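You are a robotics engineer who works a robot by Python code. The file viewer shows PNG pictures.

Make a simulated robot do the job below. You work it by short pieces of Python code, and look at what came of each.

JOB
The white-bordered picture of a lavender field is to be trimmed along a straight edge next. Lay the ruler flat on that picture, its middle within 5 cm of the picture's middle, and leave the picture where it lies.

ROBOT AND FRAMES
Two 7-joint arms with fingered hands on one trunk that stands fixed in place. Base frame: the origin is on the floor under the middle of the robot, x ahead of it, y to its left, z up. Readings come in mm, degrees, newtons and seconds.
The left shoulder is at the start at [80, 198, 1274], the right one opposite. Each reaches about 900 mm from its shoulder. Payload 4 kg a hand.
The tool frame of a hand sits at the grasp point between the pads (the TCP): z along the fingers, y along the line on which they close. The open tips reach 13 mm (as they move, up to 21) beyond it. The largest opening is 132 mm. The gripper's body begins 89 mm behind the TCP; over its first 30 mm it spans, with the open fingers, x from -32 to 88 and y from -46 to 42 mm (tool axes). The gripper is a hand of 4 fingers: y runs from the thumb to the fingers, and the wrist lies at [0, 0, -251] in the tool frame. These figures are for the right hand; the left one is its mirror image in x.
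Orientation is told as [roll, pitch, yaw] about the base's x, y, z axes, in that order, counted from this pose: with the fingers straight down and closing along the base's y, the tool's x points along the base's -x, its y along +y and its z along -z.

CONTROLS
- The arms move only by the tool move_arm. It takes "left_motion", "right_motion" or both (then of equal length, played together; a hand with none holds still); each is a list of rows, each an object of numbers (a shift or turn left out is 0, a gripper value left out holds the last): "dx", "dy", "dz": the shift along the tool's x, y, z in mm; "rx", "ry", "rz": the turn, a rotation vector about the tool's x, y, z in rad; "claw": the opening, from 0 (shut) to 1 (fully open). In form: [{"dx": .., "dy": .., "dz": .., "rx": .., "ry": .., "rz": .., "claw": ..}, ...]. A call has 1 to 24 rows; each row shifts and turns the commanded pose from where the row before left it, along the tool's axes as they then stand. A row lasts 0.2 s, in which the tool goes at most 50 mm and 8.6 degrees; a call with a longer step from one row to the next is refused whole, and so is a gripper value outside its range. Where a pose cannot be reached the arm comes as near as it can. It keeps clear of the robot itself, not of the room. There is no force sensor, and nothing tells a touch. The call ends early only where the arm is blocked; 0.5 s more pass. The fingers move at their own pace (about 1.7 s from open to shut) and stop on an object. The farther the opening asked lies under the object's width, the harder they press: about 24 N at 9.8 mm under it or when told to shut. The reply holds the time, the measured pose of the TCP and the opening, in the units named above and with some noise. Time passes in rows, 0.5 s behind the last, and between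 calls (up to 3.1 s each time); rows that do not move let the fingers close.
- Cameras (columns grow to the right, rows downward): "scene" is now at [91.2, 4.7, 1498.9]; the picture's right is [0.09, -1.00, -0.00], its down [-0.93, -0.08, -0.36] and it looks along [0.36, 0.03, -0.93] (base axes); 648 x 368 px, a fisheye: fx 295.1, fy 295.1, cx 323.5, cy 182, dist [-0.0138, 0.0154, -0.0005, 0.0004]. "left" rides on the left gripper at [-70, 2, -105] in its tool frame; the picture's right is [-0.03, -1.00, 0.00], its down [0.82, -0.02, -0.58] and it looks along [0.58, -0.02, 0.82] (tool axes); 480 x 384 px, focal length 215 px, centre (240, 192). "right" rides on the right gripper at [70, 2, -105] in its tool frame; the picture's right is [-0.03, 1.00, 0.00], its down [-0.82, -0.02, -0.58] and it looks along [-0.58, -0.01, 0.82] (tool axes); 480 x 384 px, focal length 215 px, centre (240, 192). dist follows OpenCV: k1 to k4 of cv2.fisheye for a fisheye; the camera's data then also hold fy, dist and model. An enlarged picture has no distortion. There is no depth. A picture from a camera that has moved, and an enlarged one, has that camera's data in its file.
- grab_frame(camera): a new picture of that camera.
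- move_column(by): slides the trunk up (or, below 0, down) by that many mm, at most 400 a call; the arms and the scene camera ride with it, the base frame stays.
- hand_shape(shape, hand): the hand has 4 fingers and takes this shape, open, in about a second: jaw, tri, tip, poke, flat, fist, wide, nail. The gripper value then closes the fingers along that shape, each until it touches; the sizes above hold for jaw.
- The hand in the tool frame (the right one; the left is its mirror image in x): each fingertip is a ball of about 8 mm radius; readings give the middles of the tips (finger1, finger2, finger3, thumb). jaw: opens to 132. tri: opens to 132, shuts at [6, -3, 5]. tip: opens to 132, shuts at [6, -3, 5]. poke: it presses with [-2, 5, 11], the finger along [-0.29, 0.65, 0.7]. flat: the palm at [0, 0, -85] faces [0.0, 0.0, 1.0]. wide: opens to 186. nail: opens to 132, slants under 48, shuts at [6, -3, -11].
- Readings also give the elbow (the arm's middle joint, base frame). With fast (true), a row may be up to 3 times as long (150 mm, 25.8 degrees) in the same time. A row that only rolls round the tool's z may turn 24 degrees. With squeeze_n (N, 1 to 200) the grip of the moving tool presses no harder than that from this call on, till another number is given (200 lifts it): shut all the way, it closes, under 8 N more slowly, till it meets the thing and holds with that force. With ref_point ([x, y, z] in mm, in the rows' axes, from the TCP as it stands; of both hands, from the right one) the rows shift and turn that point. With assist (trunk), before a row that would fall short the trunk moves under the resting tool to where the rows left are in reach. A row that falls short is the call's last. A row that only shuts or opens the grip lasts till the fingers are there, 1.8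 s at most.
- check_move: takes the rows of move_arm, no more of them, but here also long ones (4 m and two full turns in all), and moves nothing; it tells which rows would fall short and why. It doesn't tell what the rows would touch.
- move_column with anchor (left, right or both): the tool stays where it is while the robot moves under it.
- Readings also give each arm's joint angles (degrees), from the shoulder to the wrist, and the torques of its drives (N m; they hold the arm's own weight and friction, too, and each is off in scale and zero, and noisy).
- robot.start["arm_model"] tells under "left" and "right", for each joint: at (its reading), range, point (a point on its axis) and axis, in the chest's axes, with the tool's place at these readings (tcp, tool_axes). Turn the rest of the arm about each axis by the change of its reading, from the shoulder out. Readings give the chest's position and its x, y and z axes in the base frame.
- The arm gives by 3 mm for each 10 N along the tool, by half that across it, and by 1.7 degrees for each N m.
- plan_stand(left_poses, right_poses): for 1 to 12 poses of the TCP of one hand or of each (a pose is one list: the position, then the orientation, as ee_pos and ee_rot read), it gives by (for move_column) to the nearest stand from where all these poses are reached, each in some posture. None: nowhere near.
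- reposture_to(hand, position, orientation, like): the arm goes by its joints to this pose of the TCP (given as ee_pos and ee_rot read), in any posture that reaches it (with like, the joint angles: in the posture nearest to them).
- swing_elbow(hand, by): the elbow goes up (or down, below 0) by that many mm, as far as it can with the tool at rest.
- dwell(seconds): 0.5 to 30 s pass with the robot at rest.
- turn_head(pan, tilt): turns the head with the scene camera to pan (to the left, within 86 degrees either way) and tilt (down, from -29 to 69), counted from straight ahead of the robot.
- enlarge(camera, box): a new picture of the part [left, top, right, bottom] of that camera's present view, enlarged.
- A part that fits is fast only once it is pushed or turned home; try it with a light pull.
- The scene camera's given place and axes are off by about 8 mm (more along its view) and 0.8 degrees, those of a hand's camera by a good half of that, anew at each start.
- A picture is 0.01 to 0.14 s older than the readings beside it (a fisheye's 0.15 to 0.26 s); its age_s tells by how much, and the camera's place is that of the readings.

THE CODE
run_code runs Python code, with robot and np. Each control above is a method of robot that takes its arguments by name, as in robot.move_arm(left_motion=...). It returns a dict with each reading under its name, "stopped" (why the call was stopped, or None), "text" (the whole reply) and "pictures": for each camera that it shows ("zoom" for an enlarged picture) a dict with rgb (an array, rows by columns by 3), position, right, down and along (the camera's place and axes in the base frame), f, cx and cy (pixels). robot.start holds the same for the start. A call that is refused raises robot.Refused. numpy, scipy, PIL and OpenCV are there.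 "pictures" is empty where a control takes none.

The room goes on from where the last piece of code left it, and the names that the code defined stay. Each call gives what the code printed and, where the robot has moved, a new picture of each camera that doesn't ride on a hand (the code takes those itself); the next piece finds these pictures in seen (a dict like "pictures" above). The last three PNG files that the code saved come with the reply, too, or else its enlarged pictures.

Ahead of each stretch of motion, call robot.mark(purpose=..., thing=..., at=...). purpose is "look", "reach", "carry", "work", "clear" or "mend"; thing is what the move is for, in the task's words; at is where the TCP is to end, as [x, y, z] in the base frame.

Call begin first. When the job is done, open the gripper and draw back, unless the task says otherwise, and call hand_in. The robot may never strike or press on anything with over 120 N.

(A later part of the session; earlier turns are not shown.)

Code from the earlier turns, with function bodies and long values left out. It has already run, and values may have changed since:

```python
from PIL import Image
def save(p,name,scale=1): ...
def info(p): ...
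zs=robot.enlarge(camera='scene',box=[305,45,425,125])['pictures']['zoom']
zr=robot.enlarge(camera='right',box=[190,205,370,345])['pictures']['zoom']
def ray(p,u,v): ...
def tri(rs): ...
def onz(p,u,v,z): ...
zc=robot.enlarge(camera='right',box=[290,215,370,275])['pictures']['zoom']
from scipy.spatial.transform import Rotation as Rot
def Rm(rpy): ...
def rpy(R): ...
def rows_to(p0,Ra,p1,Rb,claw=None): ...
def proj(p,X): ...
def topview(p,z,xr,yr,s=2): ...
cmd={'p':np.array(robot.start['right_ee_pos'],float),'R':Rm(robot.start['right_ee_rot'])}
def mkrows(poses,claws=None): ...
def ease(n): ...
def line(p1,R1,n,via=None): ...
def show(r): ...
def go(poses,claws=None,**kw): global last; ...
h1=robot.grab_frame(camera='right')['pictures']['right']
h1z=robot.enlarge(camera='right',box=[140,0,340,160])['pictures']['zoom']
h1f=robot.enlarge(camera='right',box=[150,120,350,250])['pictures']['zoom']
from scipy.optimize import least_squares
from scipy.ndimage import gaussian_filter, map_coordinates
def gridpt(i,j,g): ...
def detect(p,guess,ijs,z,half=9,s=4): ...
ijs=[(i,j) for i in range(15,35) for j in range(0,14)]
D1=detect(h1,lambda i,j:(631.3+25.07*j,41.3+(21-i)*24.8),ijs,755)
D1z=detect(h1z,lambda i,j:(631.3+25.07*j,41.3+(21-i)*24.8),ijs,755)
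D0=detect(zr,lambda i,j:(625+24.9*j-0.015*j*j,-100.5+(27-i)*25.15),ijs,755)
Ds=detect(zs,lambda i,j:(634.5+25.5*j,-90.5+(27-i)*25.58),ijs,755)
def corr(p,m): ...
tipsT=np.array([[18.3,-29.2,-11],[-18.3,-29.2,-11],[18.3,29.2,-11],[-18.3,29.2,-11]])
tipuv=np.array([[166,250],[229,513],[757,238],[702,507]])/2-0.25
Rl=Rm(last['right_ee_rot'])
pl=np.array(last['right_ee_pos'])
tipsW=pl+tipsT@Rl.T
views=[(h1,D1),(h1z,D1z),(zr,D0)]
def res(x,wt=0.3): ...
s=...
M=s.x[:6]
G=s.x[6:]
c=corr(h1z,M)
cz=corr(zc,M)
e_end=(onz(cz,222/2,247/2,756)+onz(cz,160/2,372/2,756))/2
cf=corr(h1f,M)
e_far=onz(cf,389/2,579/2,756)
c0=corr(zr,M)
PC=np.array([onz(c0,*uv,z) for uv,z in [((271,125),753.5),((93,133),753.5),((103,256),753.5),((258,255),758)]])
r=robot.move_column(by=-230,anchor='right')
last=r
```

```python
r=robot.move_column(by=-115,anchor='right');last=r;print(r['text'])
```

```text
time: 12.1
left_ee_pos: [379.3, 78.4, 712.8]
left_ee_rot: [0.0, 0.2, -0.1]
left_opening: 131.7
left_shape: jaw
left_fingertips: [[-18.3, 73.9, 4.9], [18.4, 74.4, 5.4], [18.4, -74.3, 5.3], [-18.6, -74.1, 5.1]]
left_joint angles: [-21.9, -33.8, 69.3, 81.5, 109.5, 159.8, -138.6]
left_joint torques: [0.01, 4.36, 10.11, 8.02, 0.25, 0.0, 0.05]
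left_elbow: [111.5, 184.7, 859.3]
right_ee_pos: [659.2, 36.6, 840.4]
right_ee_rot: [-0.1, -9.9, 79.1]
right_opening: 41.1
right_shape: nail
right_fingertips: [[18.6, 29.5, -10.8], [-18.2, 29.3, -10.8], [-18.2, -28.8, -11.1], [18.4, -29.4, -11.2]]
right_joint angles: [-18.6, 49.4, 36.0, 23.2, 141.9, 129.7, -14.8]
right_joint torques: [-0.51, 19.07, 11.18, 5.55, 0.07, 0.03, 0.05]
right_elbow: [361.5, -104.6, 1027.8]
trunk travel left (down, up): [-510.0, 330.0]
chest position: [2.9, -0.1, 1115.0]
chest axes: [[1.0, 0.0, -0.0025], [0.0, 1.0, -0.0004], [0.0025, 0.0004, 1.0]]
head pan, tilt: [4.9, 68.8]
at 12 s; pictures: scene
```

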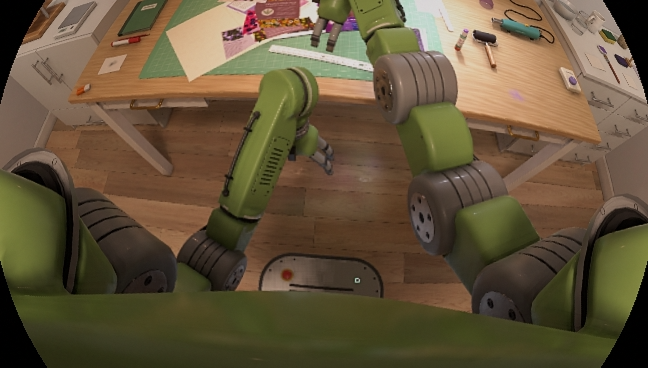

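```python
r=robot.move_column(by=-45);last=r;show(r)
cmd['p']=np.array(r['right_ee_pos'],float);cmd['R']=Rm(r['right_ee_rot'])
mid=np.array([682.4,43.5,0]);yaw=78.7;u=np.array([np.cos(np.radians(yaw)),np.sin(np.radians(yaw)),0])
gp=mid-52*u
Rg=Rm([0,0,yaw])
P=line([gp[0],gp[1],768],Rg,6,via=[gp[0]-2,gp[1]+8,792])
ck=robot.check_move(right_motion=mkrows(P+[(np.array([gp[0],gp[1],747]),Rg)]))['text'];print(ck)
if ck.startswith('every row'):
    r=go(P)
    h2=robot.grab_frame(camera='right')['pictures']['right'];save(h2,'r.png',2);print(info(h2))
    h2z=robot.enlarge(camera='right',box=[140,90,340,250])['pictures']['zoom'];save(h2z,'z1.png',2);print(info(h2z))
```

```text
stopped None
time 13.3
right_ee_pos [658.1, 36.1, 796.4]
right_ee_rot [-0.2, -9.9, 79.1]
right_opening 41.1
right_fingertips [[18.6, 29.5, -10.8], [-18.2, 29.3, -10.8], [-18.2, -28.8, -11.1], [18.4, -29.4, -11.2]]
right_joint angles [-18.6, 49.2, 35.7, 23.7, 141.9, 129.7, -14.8]
right_joint torques [0.67, 20.18, 11.17, 5.3, 0.17, -0.15, 0.05]
right_elbow [363.0, -102.3, 984.6]
chest position [1.6, 1.0, 1071.8]
left_ee_pos [380.4, 76.3, 668.7]
every row is in reach
right fingertips at the last pose, as now bent (base frame): [[640.0, -19.0, 759.0], [648.0, 16.0, 759.0], [704.0, 4.0, 759.0], [697.0, -31.0, 759.0]]
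stopped None
time 15.1
right_ee_pos [671.7, -6.4, 768.9]
right_ee_rot [0.0, -0.1, 78.5]
right_opening 41.1
right_fingertips [[18.6, 29.5, -10.8], [-18.2, 29.3, -10.8], [-18.2, -28.8, -11.1], [18.4, -29.4, -11.2]]
right_joint angles [-17.8, 58.1, 25.3, 17.5, 135.8, 125.6, -14.9]
right_joint torques [-0.32, 19.91, 11.34, 5.45, -0.06, -0.06, 0.04]
right_elbow [377.5, -101.1, 1001.8]
chest position [1.9, 0.9, 1071.8]
left_ee_pos [380.7, 76.3, 668.4]
cmd [672.2  -7.5 768. ] [ 0.   0.  78.7]
{'position': [657.5, -75.2, 873.9], 'right': [-0.9742, 0.2255, 0.001], 'down': [0.1845, 0.7945, 0.5787], 'along': [0.1298, 0.564, -0.8156], 'f': 214.7, 'cx': 240.0, 'cy': 192.0, 'age_s': 0.029}
{'position': [657.5, -75.2, 873.9], 'right': [-0.9742, 0.2255, 0.001], 'down': [0.1845, 0.7945, 0.5787], 'along': [0.1298, 0.564, -0.8156], 'f': 515.3, 'cx': 240.0, 'cy': 244.8, 'age_s': 0.029}
at 15 s; pictures: scene, r.png, z1.png
```

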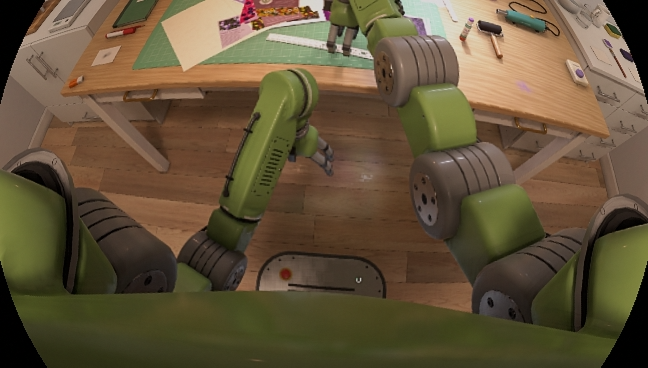

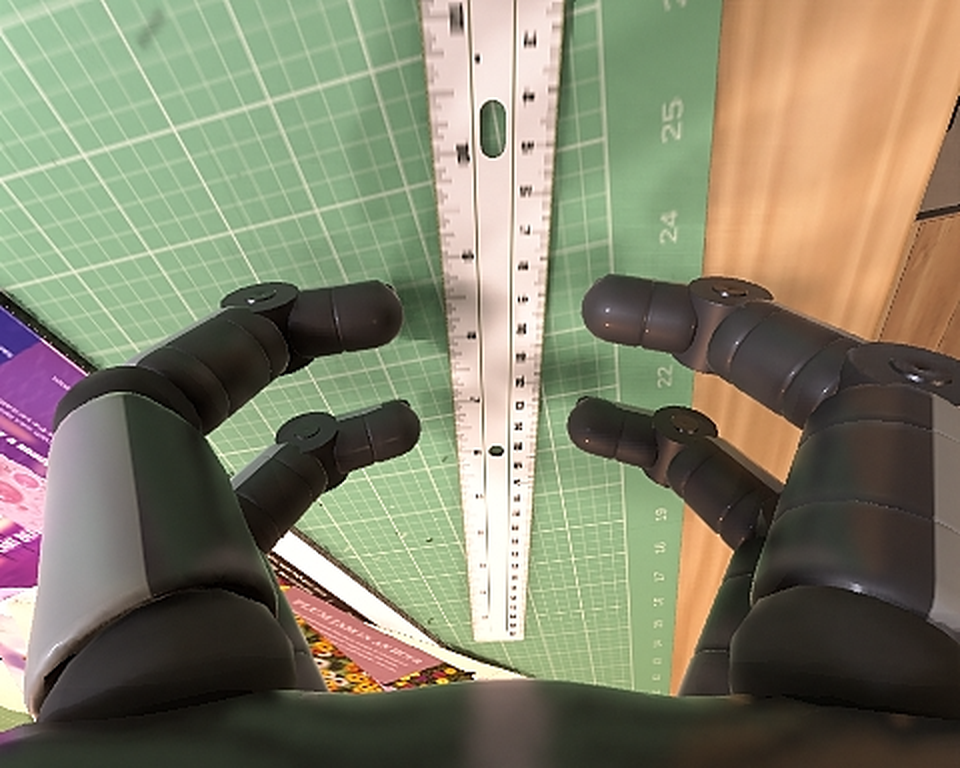

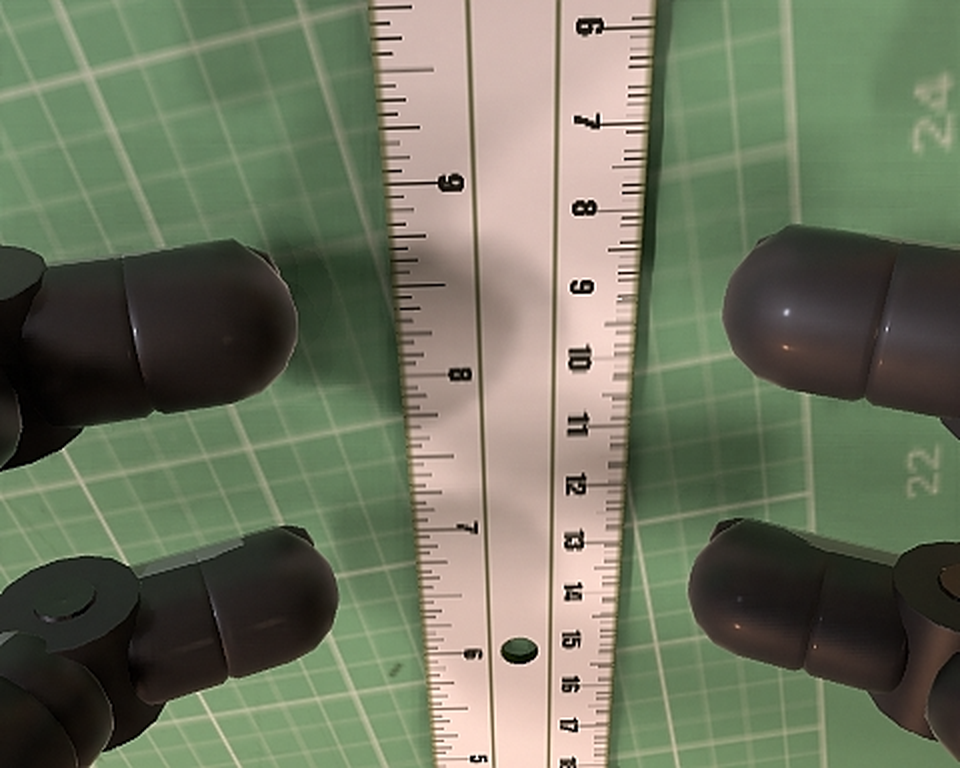

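```python
def detect2(p,ijs):
    c=corr(p,M)
    return detect(c,lambda i,j:gridpt(i,j,G)[:2],ijs,G[2])
D2=detect2(h2,ijs);print(len(D2))
views.append((h2,D2))
s=least_squares(res,np.r_[M,G],loss='soft_l1',args=(0.3,));print(np.round(s.x,2).tolist(),np.std(s.fun))
M=s.x[:6];G=s.x[6:]
c=corr(h2z,M);Rl=Rm(last['right_ee_rot']);pl=np.array(last['right_ee_pos'])
for uv in [(369,0),(430,760),(657,0),(609,760),(519,650)]:
    X=onz(c,uv[0]/2-.25,uv[1]/2-.25,756);print(np.round(X,1),np.round(Rl.T@(X-pl),1))
```

```text
32
[-0.32, -0.28, 0.14, -3.02, 1.72, 4.99, 636.15, 48.66, 750.11, -0.43] 0.6796922694592464
[677.5 -54.2 756. ] [ 45.7 -15.2  12.8]
[701.8  61.2 756. ] [-72.2 -16.   13. ]
[648.8 -47.4 756. ] [44.7 14.3 12.8]
[672.4  68.1 756. ] [-73.1  14.2  13. ]
[681.8  39.4 756. ] [-46.9  -0.7  13. ]
at 15 s; pictures: none, as the robot has not moved
```

```python
tq0=np.array(last['right_joint torques'])
t=cmd['p']+Rg@np.array([3,-0.7,0]);t[2]=747.5
P=[(cmd['p']+(t-cmd['p'])*k,Rg) for k in (0.35,0.65,0.85,1.0)]
r=go(P);print(np.round(np.array(r['right_joint torques'])-tq0,2))
h3z=robot.enlarge(camera='right',box=[140,90,340,250])['pictures']['zoom'];save(h3z,'z1.png',2);print(info(h3z))
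sp=robot.grab_frame(camera='scene')['pictures']['scene']
s3=robot.enlarge(camera='scene',box=[310,25,375,70])['pictures']['zoom'];save(s3,'z2.png')
```

```text
stopped None
time 16.0
right_ee_pos [671.6, -11.0, 748.9]
right_ee_rot [0.0, -0.1, 78.5]
right_opening 41.3
right_fingertips [[18.6, 29.5, -10.8], [-18.2, 29.3, -10.8], [-18.2, -28.8, -11.1], [18.4, -29.4, -11.2]]
right_joint angles [-17.5, 56.8, 23.7, 19.0, 137.2, 123.3, -13.8]
right_joint torques [0.41, 19.08, 10.28, 4.87, -0.02, -0.32, 0.06]
right_elbow [380.3, -104.1, 989.6]
chest position [1.8, 0.9, 1071.8]
left_ee_pos [380.6, 76.3, 668.4]
cmd [672.3 -10.6 747.5] [ 0.   0.  78.7]
[ 0.73 -0.83 -1.06 -0.58  0.04 -0.26  0.02]
{'position': [658.8, -79.1, 855.1], 'right': [-0.9744, 0.2249, -0.0018], 'down': [0.1822, 0.7942, 0.5797], 'along': [0.1318, 0.5645, -0.8148], 'f': 515.3, 'cx': 240.0, 'cy': 244.8, 'age_s': 0.019}
at 16 s; pictures: scene, z1.png, z2.png
```

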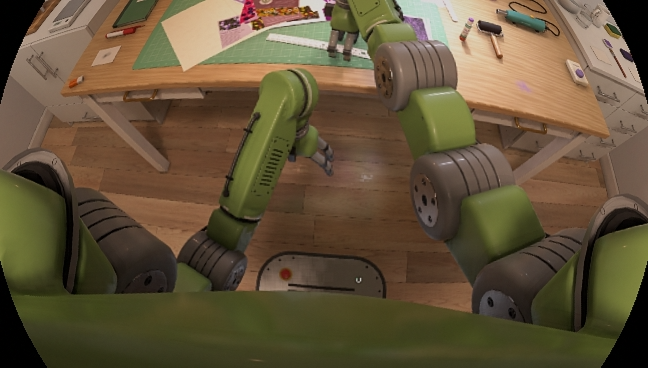

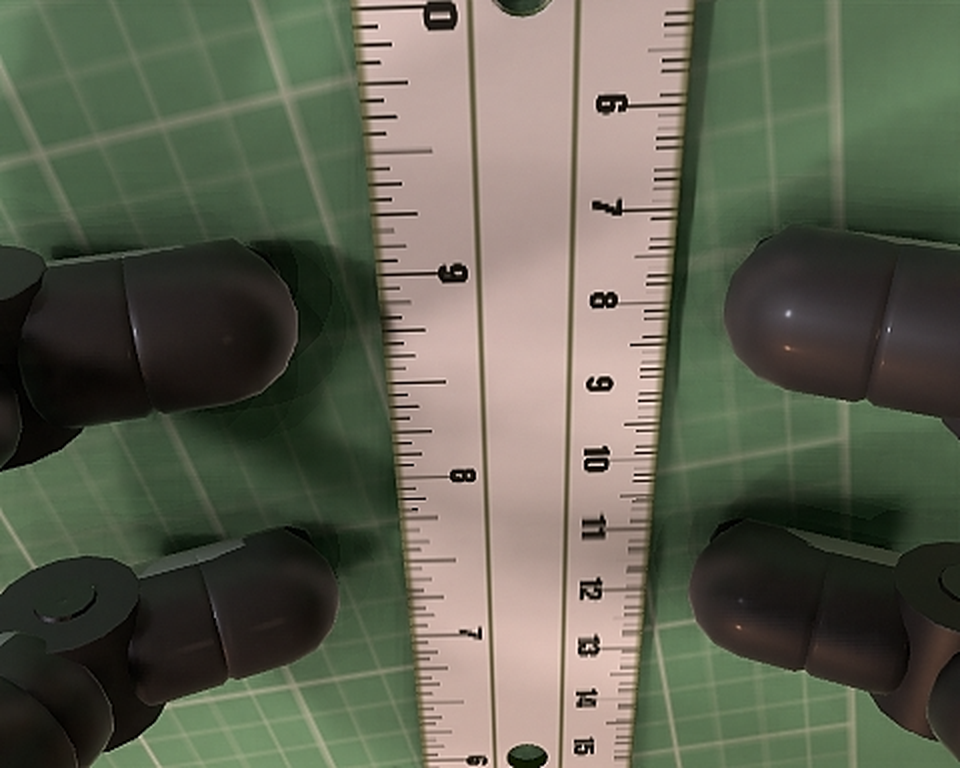

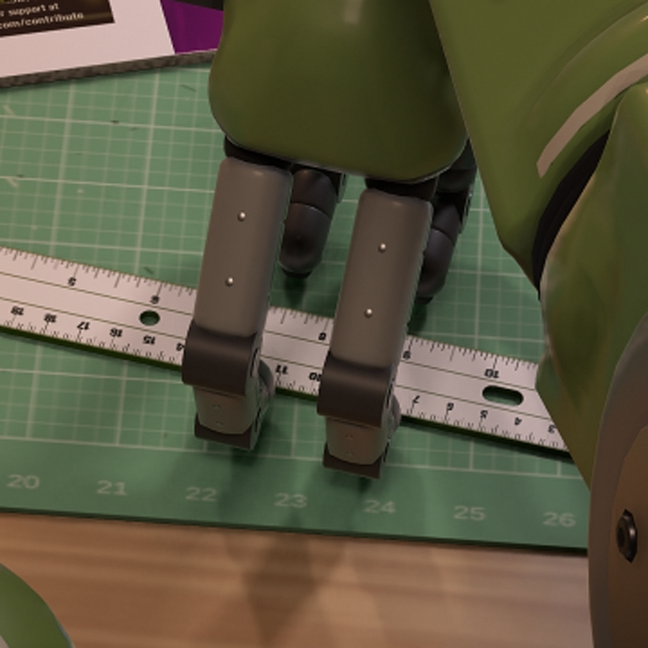

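```python
tq1=np.array(last['right_joint torques'])
t=cmd['p']+np.array([0,0,-2.5])
r=go([(t,Rg)]);print(np.round(np.array(r['right_joint torques'])-tq1,2))
h4z=robot.enlarge(camera='right',box=[140,90,340,250])['pictures']['zoom'];save(h4z,'z1.png',2);print(info(h4z))
```

```text
stopped None
time 16.4
right_ee_pos [671.8, -11.0, 748.5]
right_ee_rot [0.0, -0.2, 78.5]
right_opening 41.7
right_fingertips [[18.6, 29.5, -10.8], [-18.2, 29.3, -10.8], [-18.2, -28.8, -11.1], [18.4, -29.4, -11.2]]
right_joint angles [-17.5, 57.1, 23.2, 19.0, 137.5, 123.0, -13.6]
right_joint torques [0.6, 17.48, 9.16, 4.23, -0.1, -0.52, 0.05]
right_elbow [377.2, -102.7, 987.6]
chest position [2.3, -0.0, 1072.1]
left_ee_pos [380.3, 76.3, 668.6]
cmd [672.3 -10.6 745. ] [ 0.   0.  78.7]
[ 0.19 -1.6  -1.12 -0.64 -0.08 -0.2  -0.01]
{'position': [658.9, -79.3, 854.6], 'right': [-0.9744, 0.2249, -0.0023], 'down': [0.1817, 0.7933, 0.5812], 'along': [0.1326, 0.5658, -0.8138], 'f': 515.3, 'cx': 240.0, 'cy': 244.8, 'age_s': 0.02}
at 16 s; pictures: scene, z1.png
```

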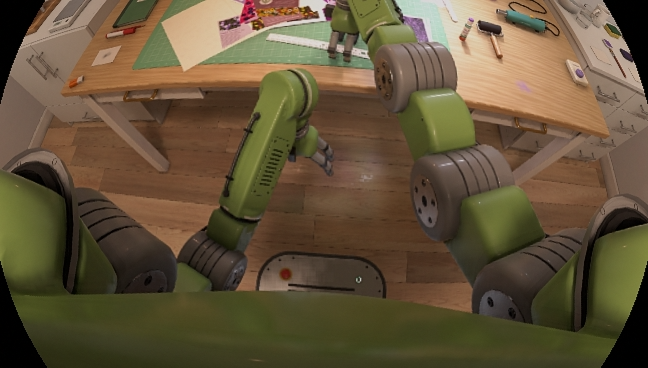

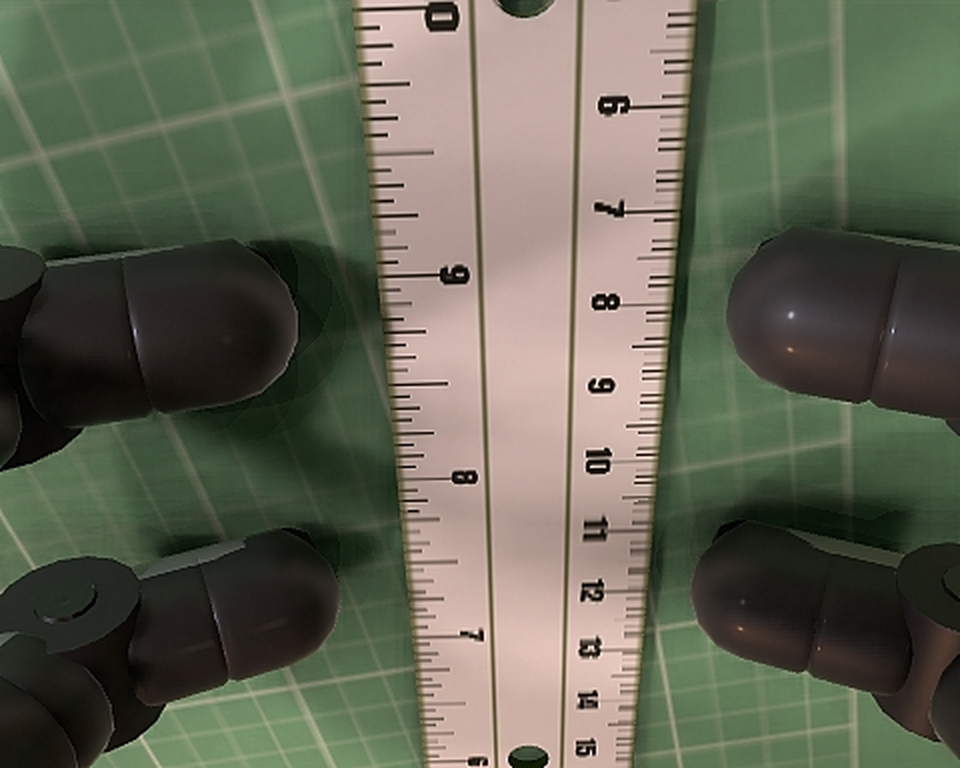

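```python
r=robot.move_arm(right_motion=[{'claw':0.0}],squeeze_n=5);last=r;show(r)
h5z=robot.enlarge(camera='right',box=[140,90,340,250])['pictures']['zoom'];save(h5z,'z1.png',2)
s5=robot.enlarge(camera='scene',box=[310,25,375,70])['pictures']['zoom'];save(s5,'z2.png')
```

```text
stopped None
time 17.5
right_ee_pos [673.8, -10.0, 750.4]
right_ee_rot [-0.2, -0.2, 78.5]
right_opening 25.1
right_fingertips [[18.9, 20.2, -10.2], [-17.2, 19.5, -10.4], [-18.6, -19.8, -9.7], [19.2, -20.7, -9.7]]
right_joint angles [-17.5, 57.1, 23.2, 19.1, 137.5, 122.9, -13.6]
right_joint torques [0.18, 16.31, 8.86, 3.85, -0.08, -0.14, -0.01]
right_elbow [377.2, -102.7, 987.6]
chest position [2.3, -0.1, 1072.0]
left_ee_pos [380.4, 76.3, 668.6]
at 18 s; pictures: scene, z1.png, z2.png
```

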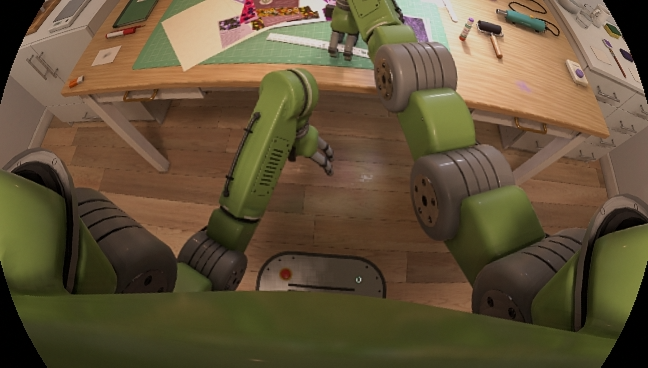

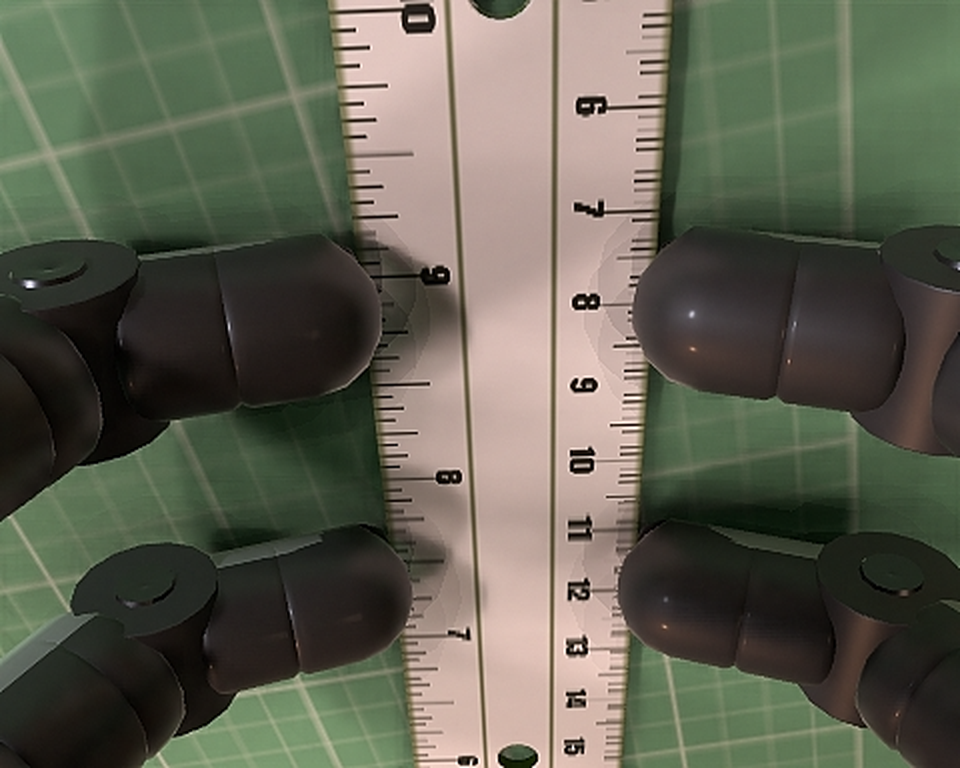

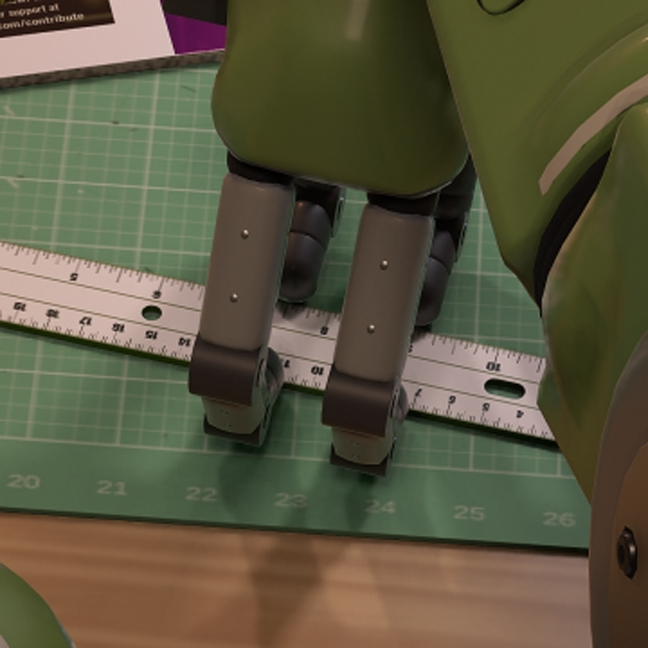

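```python
robot.mark(purpose='carry',thing='ruler onto the lavender picture',at=[712,-214,752])
P=[(cmd['p']+np.array([0,0,8*k]),Rg) for k in (1,2,3,4,5)]
r=go(P)
h6=robot.grab_frame(camera='right')['pictures']['right'];save(h6,'r.png',2)
h6z=robot.enlarge(camera='right',box=[140,90,340,250])['pictures']['zoom'];save(h6z,'z1.png',2)
s6=robot.enlarge(camera='scene',box=[255,0,395,80])['pictures']['zoom'];save(s6,'z2.png')
```

```text
stopped None
time 19.0
right_ee_pos [672.5, -10.5, 785.8]
right_ee_rot [0.1, -0.1, 78.5]
right_opening 23.3
right_fingertips [[18.3, 18.9, -10.8], [-17.2, 19.5, -10.4], [-18.6, -19.8, -9.7], [17.3, -20.9, -10.2]]
right_joint angles [-17.6, 58.5, 27.3, 16.7, 134.2, 128.2, -16.8]
right_joint torques [-0.16, 21.07, 11.14, 5.11, -0.02, -0.2, 0.08]
right_elbow [380.2, -102.4, 1007.6]
chest position [2.1, 0.3, 1072.3]
left_ee_pos [380.6, 76.5, 668.7]
cmd [672.3 -10.6 785. ] [ 0.   0.  78.7]
at 19 s; pictures: scene, r.png, z1.png, z2.png
```

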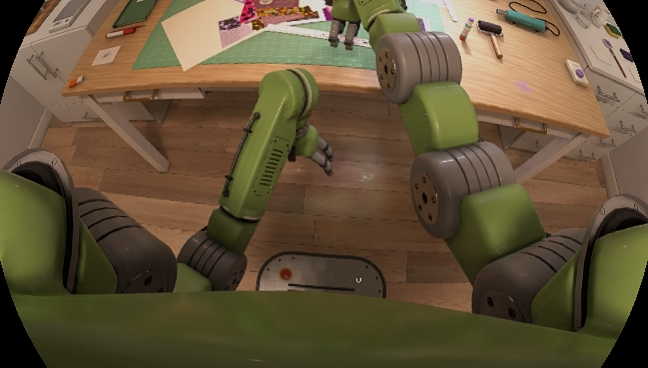

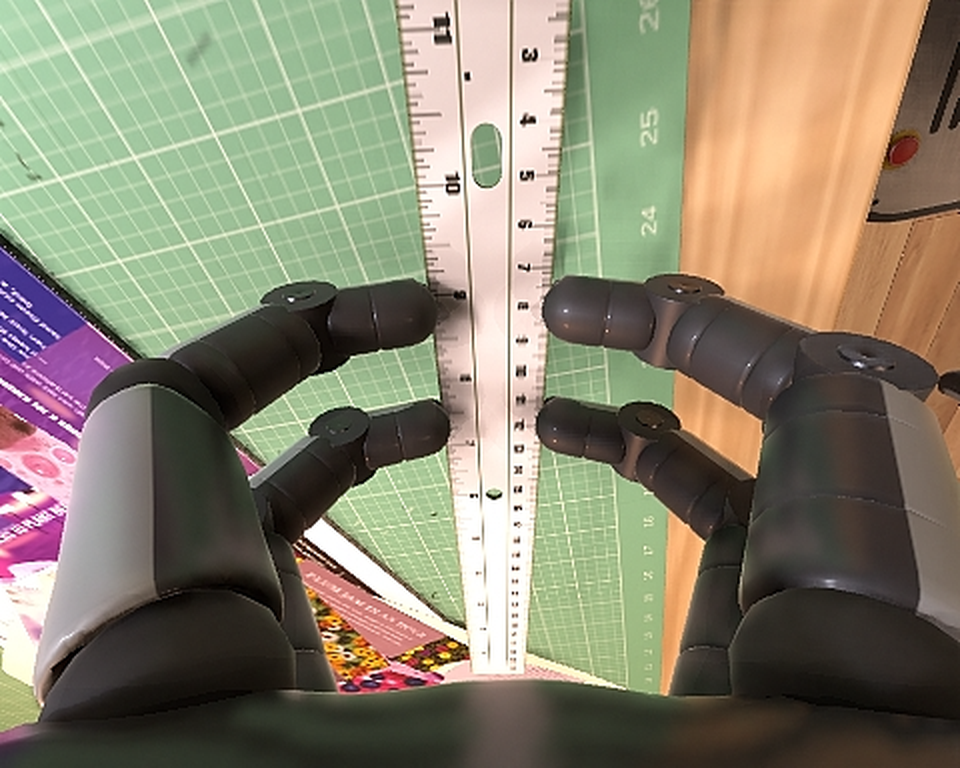

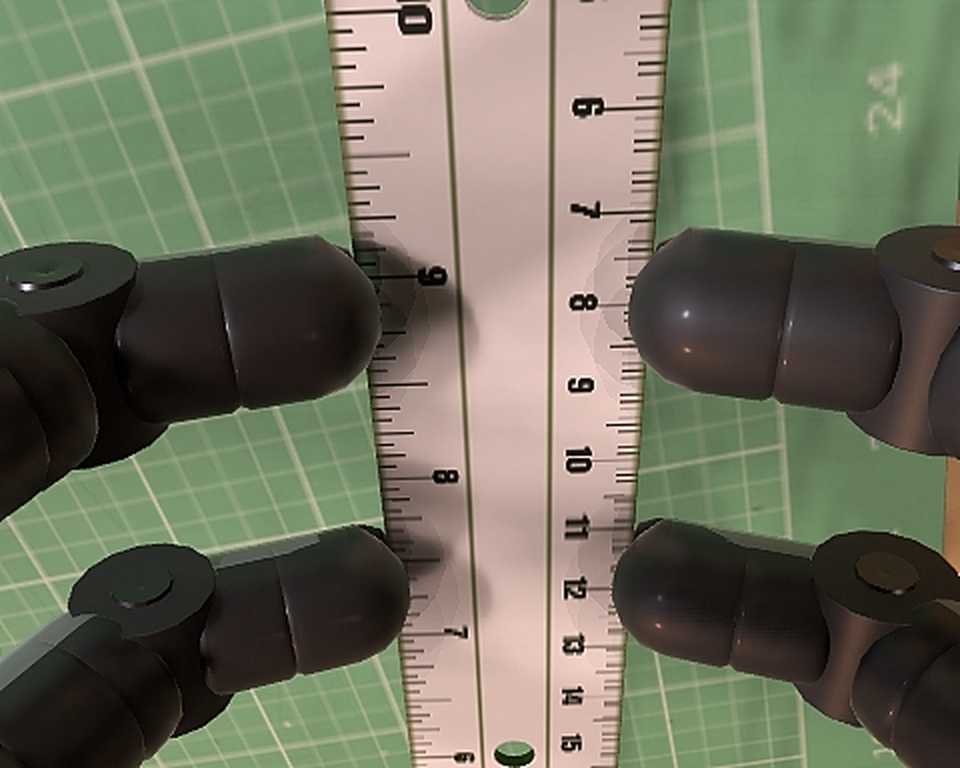

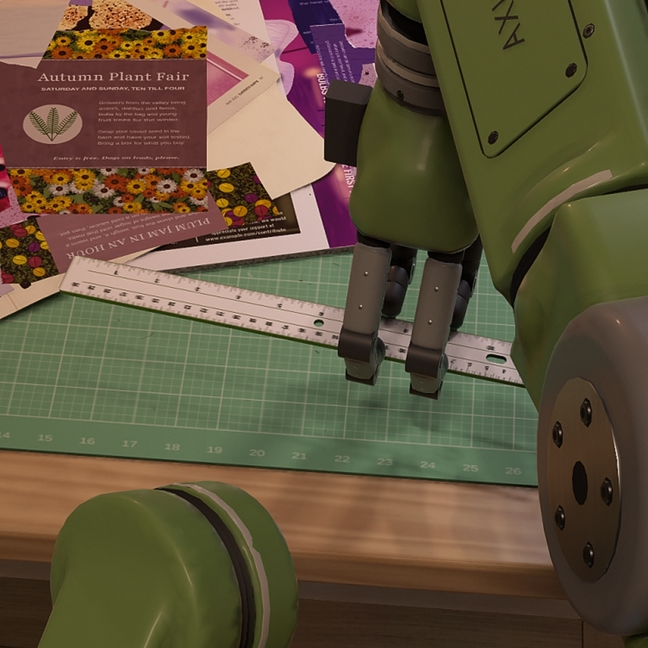

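```python
Rq=Rm([0,0,1.7])
P=line([712,-216,768],Rq,16,via=[700,-125,800])
ck=robot.check_move(right_motion=mkrows(P+[(np.array([712,-216,749]),Rq)]))['text'];print(ck)
if ck.startswith('every row'):
    r=go(P)
    h7=robot.grab_frame(camera='right')['pictures']['right'];save(h7,'r.png',2)
    Image.fromarray(topview(corr(h7,M),753,(600,1000),(-380,-20),2)).save('z1.png')
    s7=robot.enlarge(camera='scene',box=[340,0,480,80])['pictures']['zoom'];save(s7,'z2.png')
```

```text
every row is in reach
right fingertips at the last pose, as now bent (base frame): [[693.0, -198.0, 760.0], [729.0, -196.0, 759.0], [730.0, -236.0, 759.0], [694.0, -238.0, 760.0]]
stopped None
time 23.3
right_ee_pos [712.5, -214.9, 767.3]
right_ee_rot [0.0, 0.1, 1.7]
right_opening 23.4
right_fingertips [[18.3, 18.9, -10.8], [-17.2, 19.5, -10.4], [-17.9, -20.1, -10.8], [17.3, -20.9, -10.2]]
right_joint angles [1.7, 65.4, 9.7, 26.8, 134.6, 127.5, 41.4]
right_joint torques [-0.39, 21.2, 11.26, 5.55, -0.11, -0.04, 0.02]
right_elbow [404.6, -208.6, 993.4]
chest position [3.2, -0.6, 1072.5]
left_ee_pos [380.7, 76.1, 668.6]
cmd [ 712. -216.  768.] [0.  0.  1.7]
at 23 s; pictures: scene, r.png, z1.png, z2.png
```

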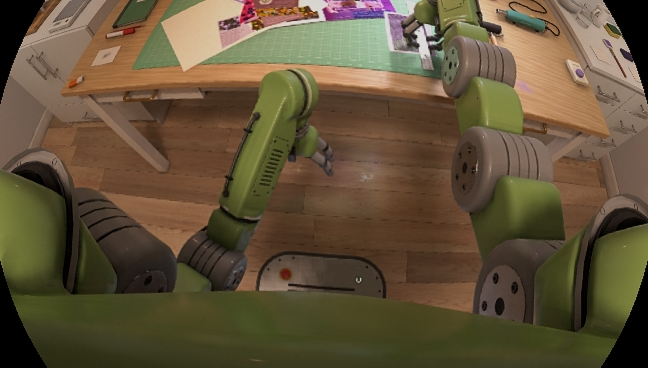

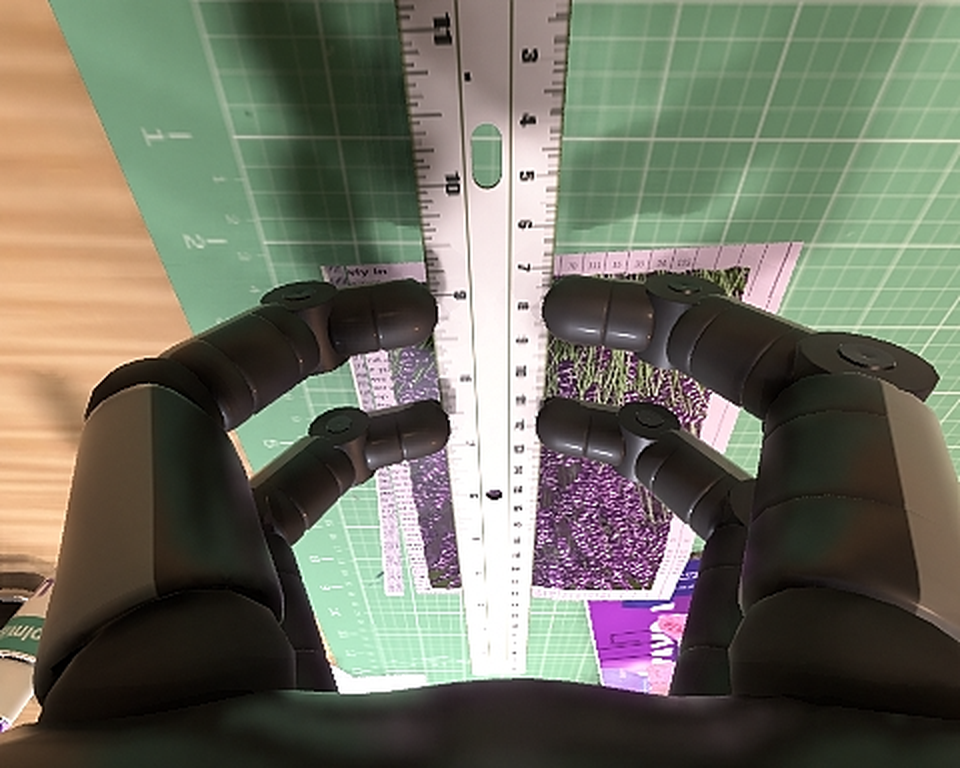

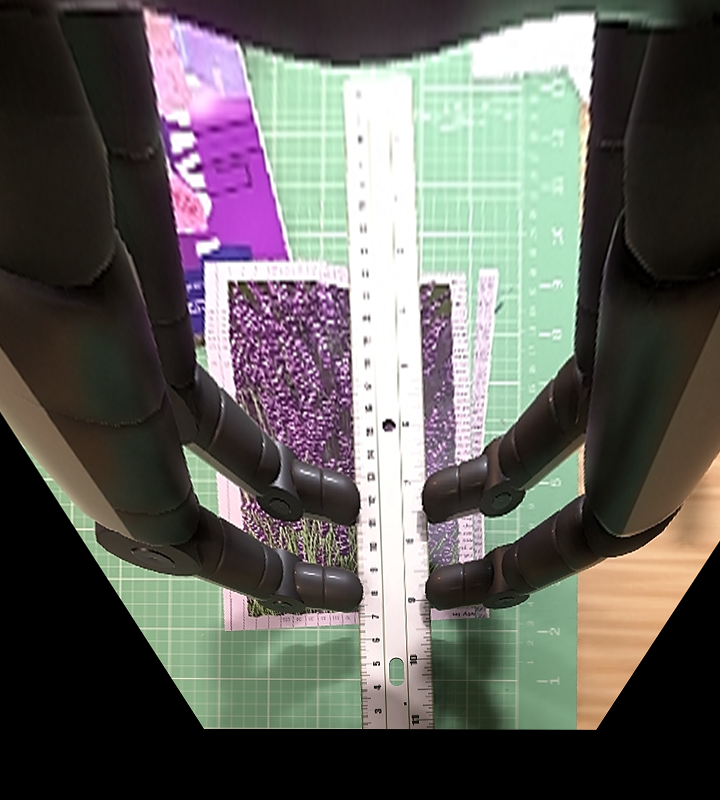

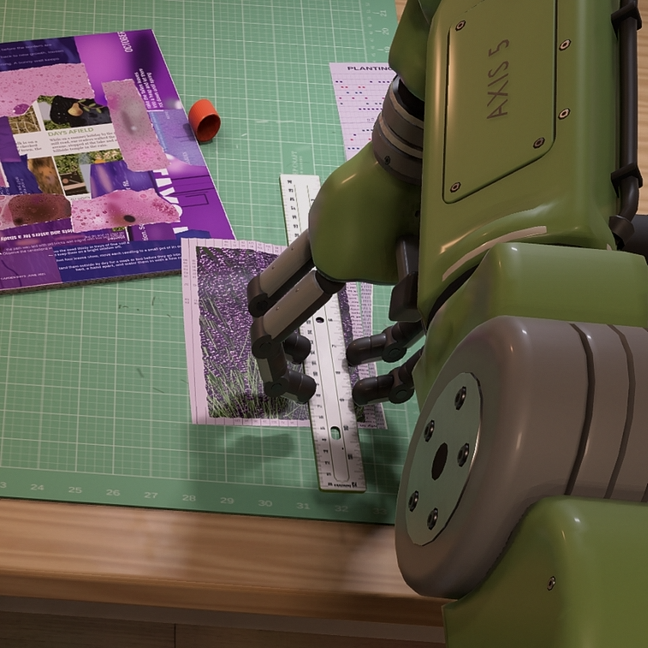

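```python
t=np.array([712,-216.5,751.3])
P=[(cmd['p']+(t-cmd['p'])*k,Rq) for k in (0.35,0.65,0.87,1.0)]
r=go(P)
h8z=robot.enlarge(camera='right',box=[140,90,340,250])['pictures']['zoom'];save(h8z,'z1.png',2)
s8=robot.enlarge(camera='scene',box=[375,5,445,70])['pictures']['zoom'];save(s8,'z2.png')
```

```text
stopped None
time 24.5
right_ee_pos [712.4, -216.3, 751.0]
right_ee_rot [0.0, 0.0, 1.7]
right_opening 23.4
right_fingertips [[18.3, 18.9, -10.8], [-17.2, 19.5, -10.4], [-17.9, -20.1, -10.8], [17.3, -20.9, -10.2]]
right_joint angles [1.7, 65.5, 7.3, 27.3, 136.5, 124.4, 43.2]
right_joint torques [-0.01, 20.44, 11.37, 5.35, 0.01, -0.09, 0.04]
right_elbow [401.6, -204.1, 986.6]
chest position [3.1, -0.6, 1072.6]
left_ee_pos [380.6, 76.1, 668.7]
cmd [ 712.  -216.5  751.3] [0.  0.  1.7]
at 25 s; pictures: scene, z1.png, z2.png
```

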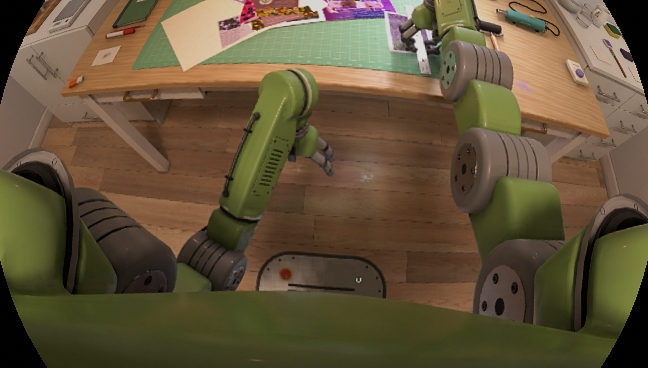

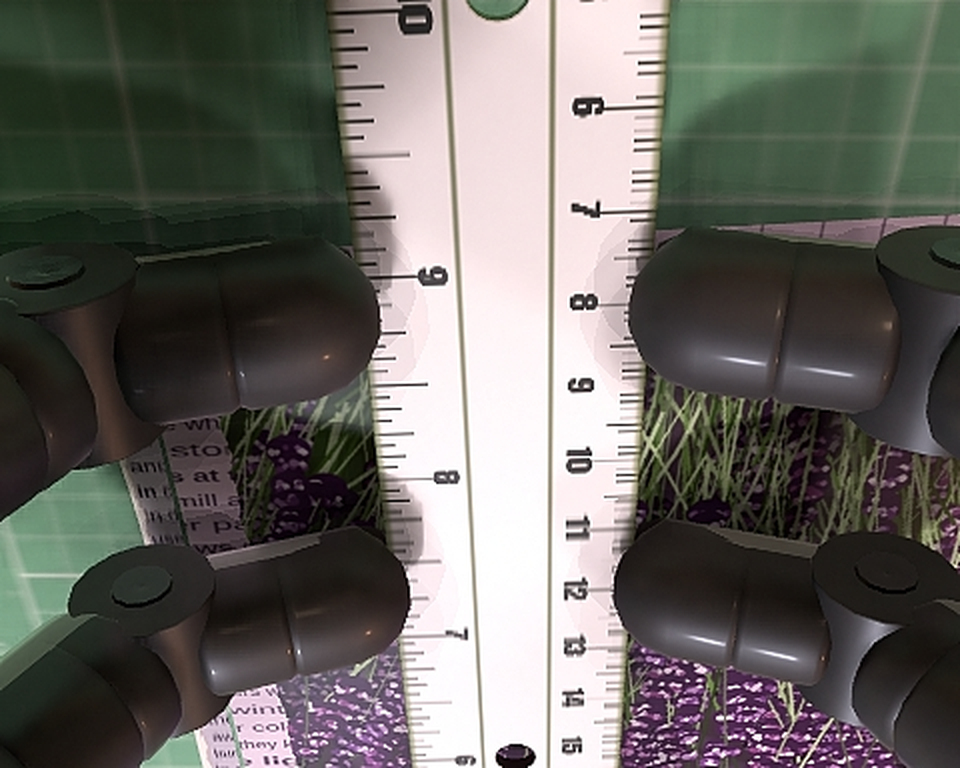

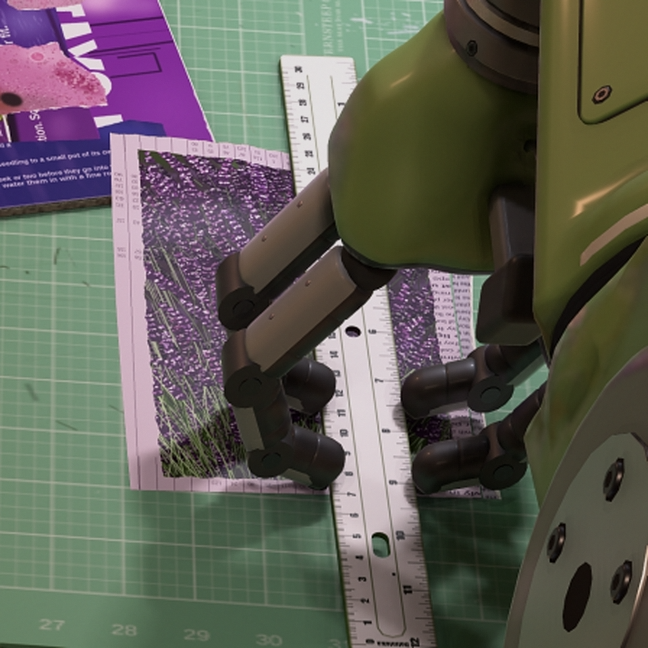

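```python
robot.mark(purpose='clear',thing='ruler',at=[610,-225,860])
r=robot.move_arm(right_motion=[{'claw':40/132}]);last=r;show(r)
h9z=robot.enlarge(camera='right',box=[140,90,340,250])['pictures']['zoom'];save(h9z,'z1.png',2)
up=[(cmd['p']+np.array([0,0,z]),Rq) for z in (8,22)]
pts=[[706,-217,795],[692,-218,817],[672,-220,836],[648,-222,850],[626,-224,857],[610,-225,860]]
PB=up+[(np.array(p,float),Rq) for p in pts]
CB=[40/132,40/132,40/132,0.6,0.8,1,1,1]
print(robot.check_move(right_motion=mkrows(PB,CB))['text'])
```

```text
stopped None
time 25.9
right_ee_pos [712.1, -216.7, 751.0]
right_ee_rot [0.0, 0.0, 1.7]
right_opening 38.5
right_fingertips [[17.9, 28.7, -9.5], [-17.4, 28.0, -10.9], [-17.3, -27.7, -9.9], [17.6, -28.0, -10.2]]
right_joint angles [1.7, 65.3, 7.5, 27.4, 136.4, 124.6, 43.1]
right_joint torques [-0.27, 21.0, 11.05, 5.37, 0.02, -0.09, 0.01]
right_elbow [402.5, -207.2, 985.3]
chest position [3.1, -0.6, 1072.6]
left_ee_pos [380.6, 76.1, 668.7]
every row is in reach
right fingertips at the last pose, as now bent (base frame): [[591.0, -198.0, 870.0], [627.0, -197.0, 870.0], [629.0, -253.0, 870.0], [593.0, -254.0, 870.0]]
at 26 s; pictures: scene, z1.png
```

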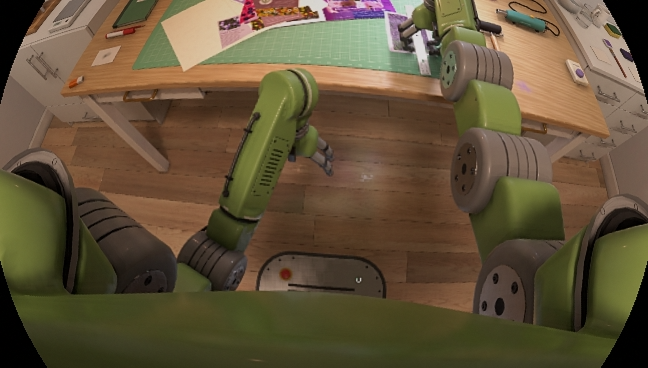

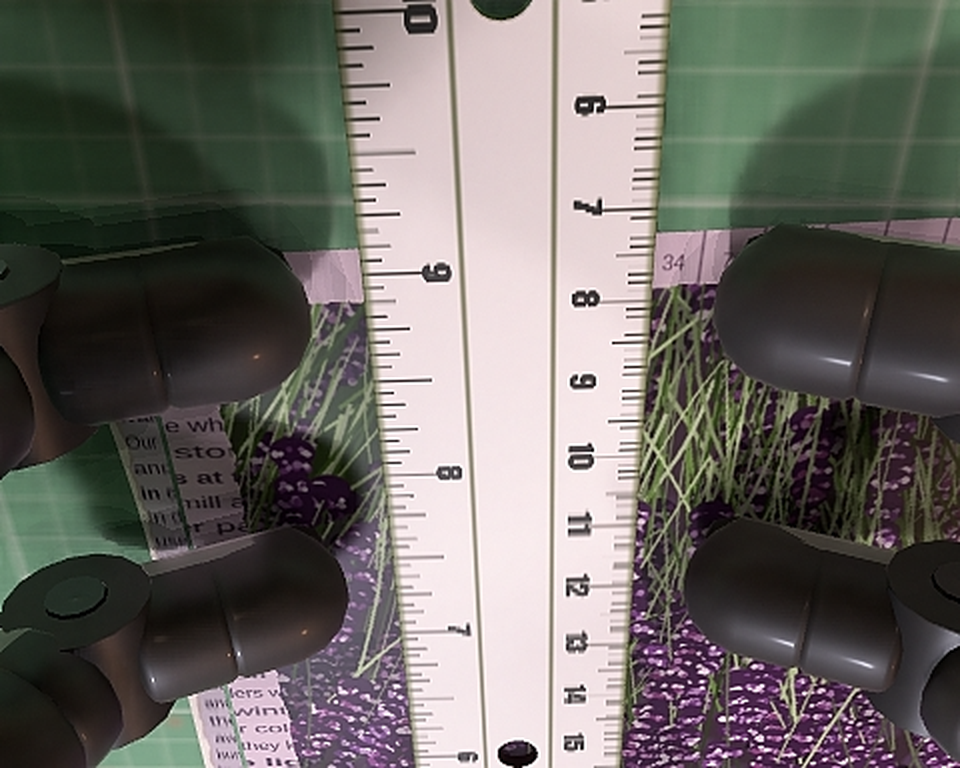

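```python
r=go(PB,CB)
hA=robot.grab_frame(camera='right')['pictures']['right'];save(hA,'r.png',2)
sA=robot.enlarge(camera='scene',box=[360,0,460,80])['pictures']['zoom'];save(sA,'z2.png')
Image.fromarray(topview(corr(hA,M),753,(580,1000),(-380,-20),2)).save('z1.png')
```

```text
stopped None
time 28.1
right_ee_pos [608.5, -224.3, 861.3]
right_ee_rot [0.0, 0.0, 1.7]
right_opening 130.5
right_fingertips [[18.5, 74.1, 4.1], [-18.5, 73.2, 5.1], [-17.8, -73.8, 4.9], [17.6, -74.4, 4.6]]
right_joint angles [2.9, 30.8, 72.9, 14.4, 106.2, 163.5, 11.6]
right_joint torques [-0.37, 16.49, 10.35, 4.72, -0.11, 0.0, -0.03]
right_elbow [317.4, -209.6, 1002.2]
chest position [2.9, -0.6, 1072.6]
left_ee_pos [380.9, 76.1, 668.5]
cmd [ 610. -225.  860.] [0.  0.  1.7]
at 28 s; pictures: scene, r.png, z2.png, z1.png
```

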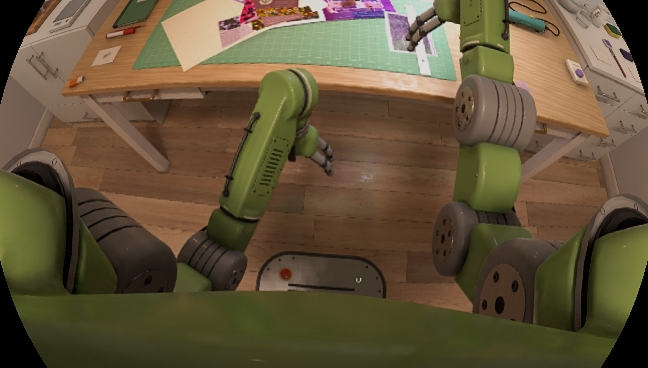

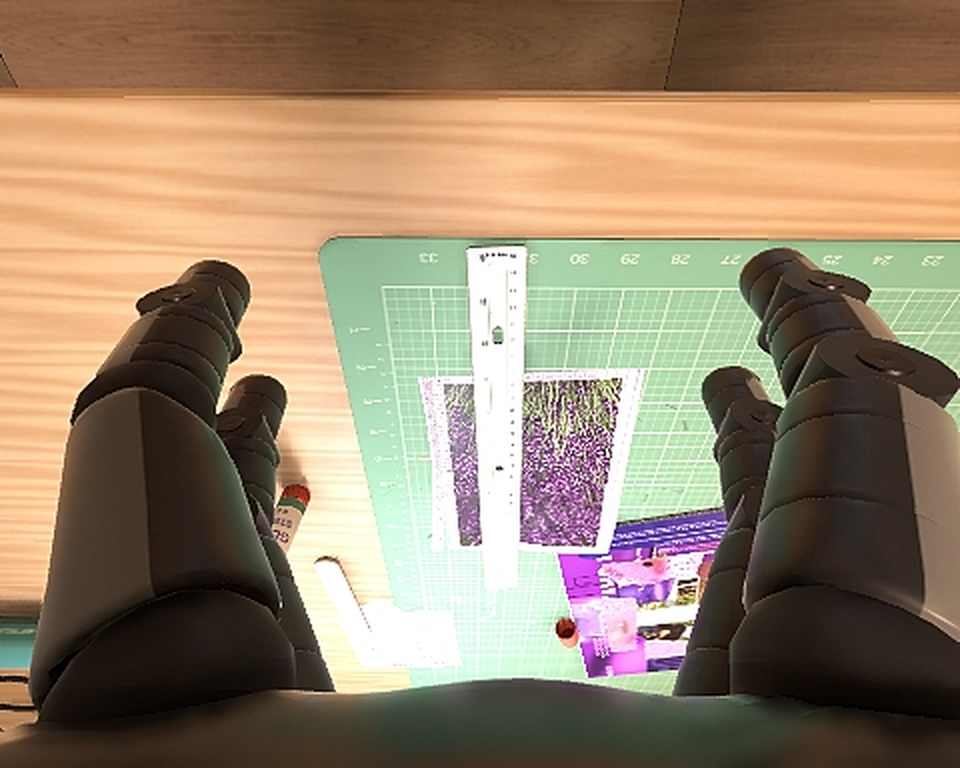

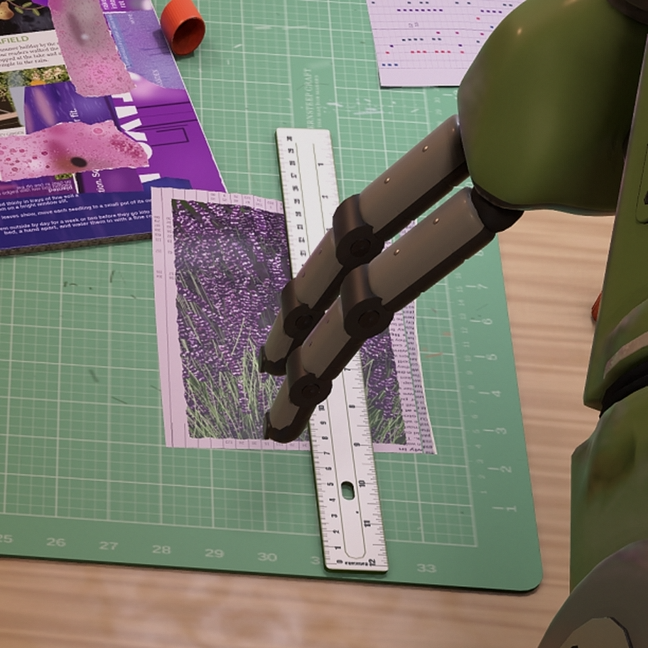

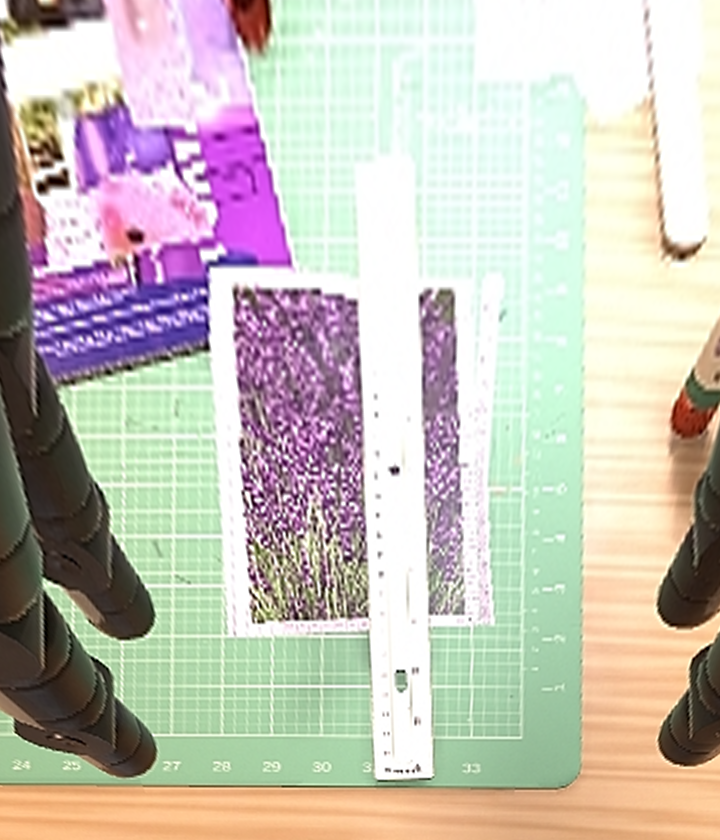

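Request:
hand_in()

```text
Handed in.
```

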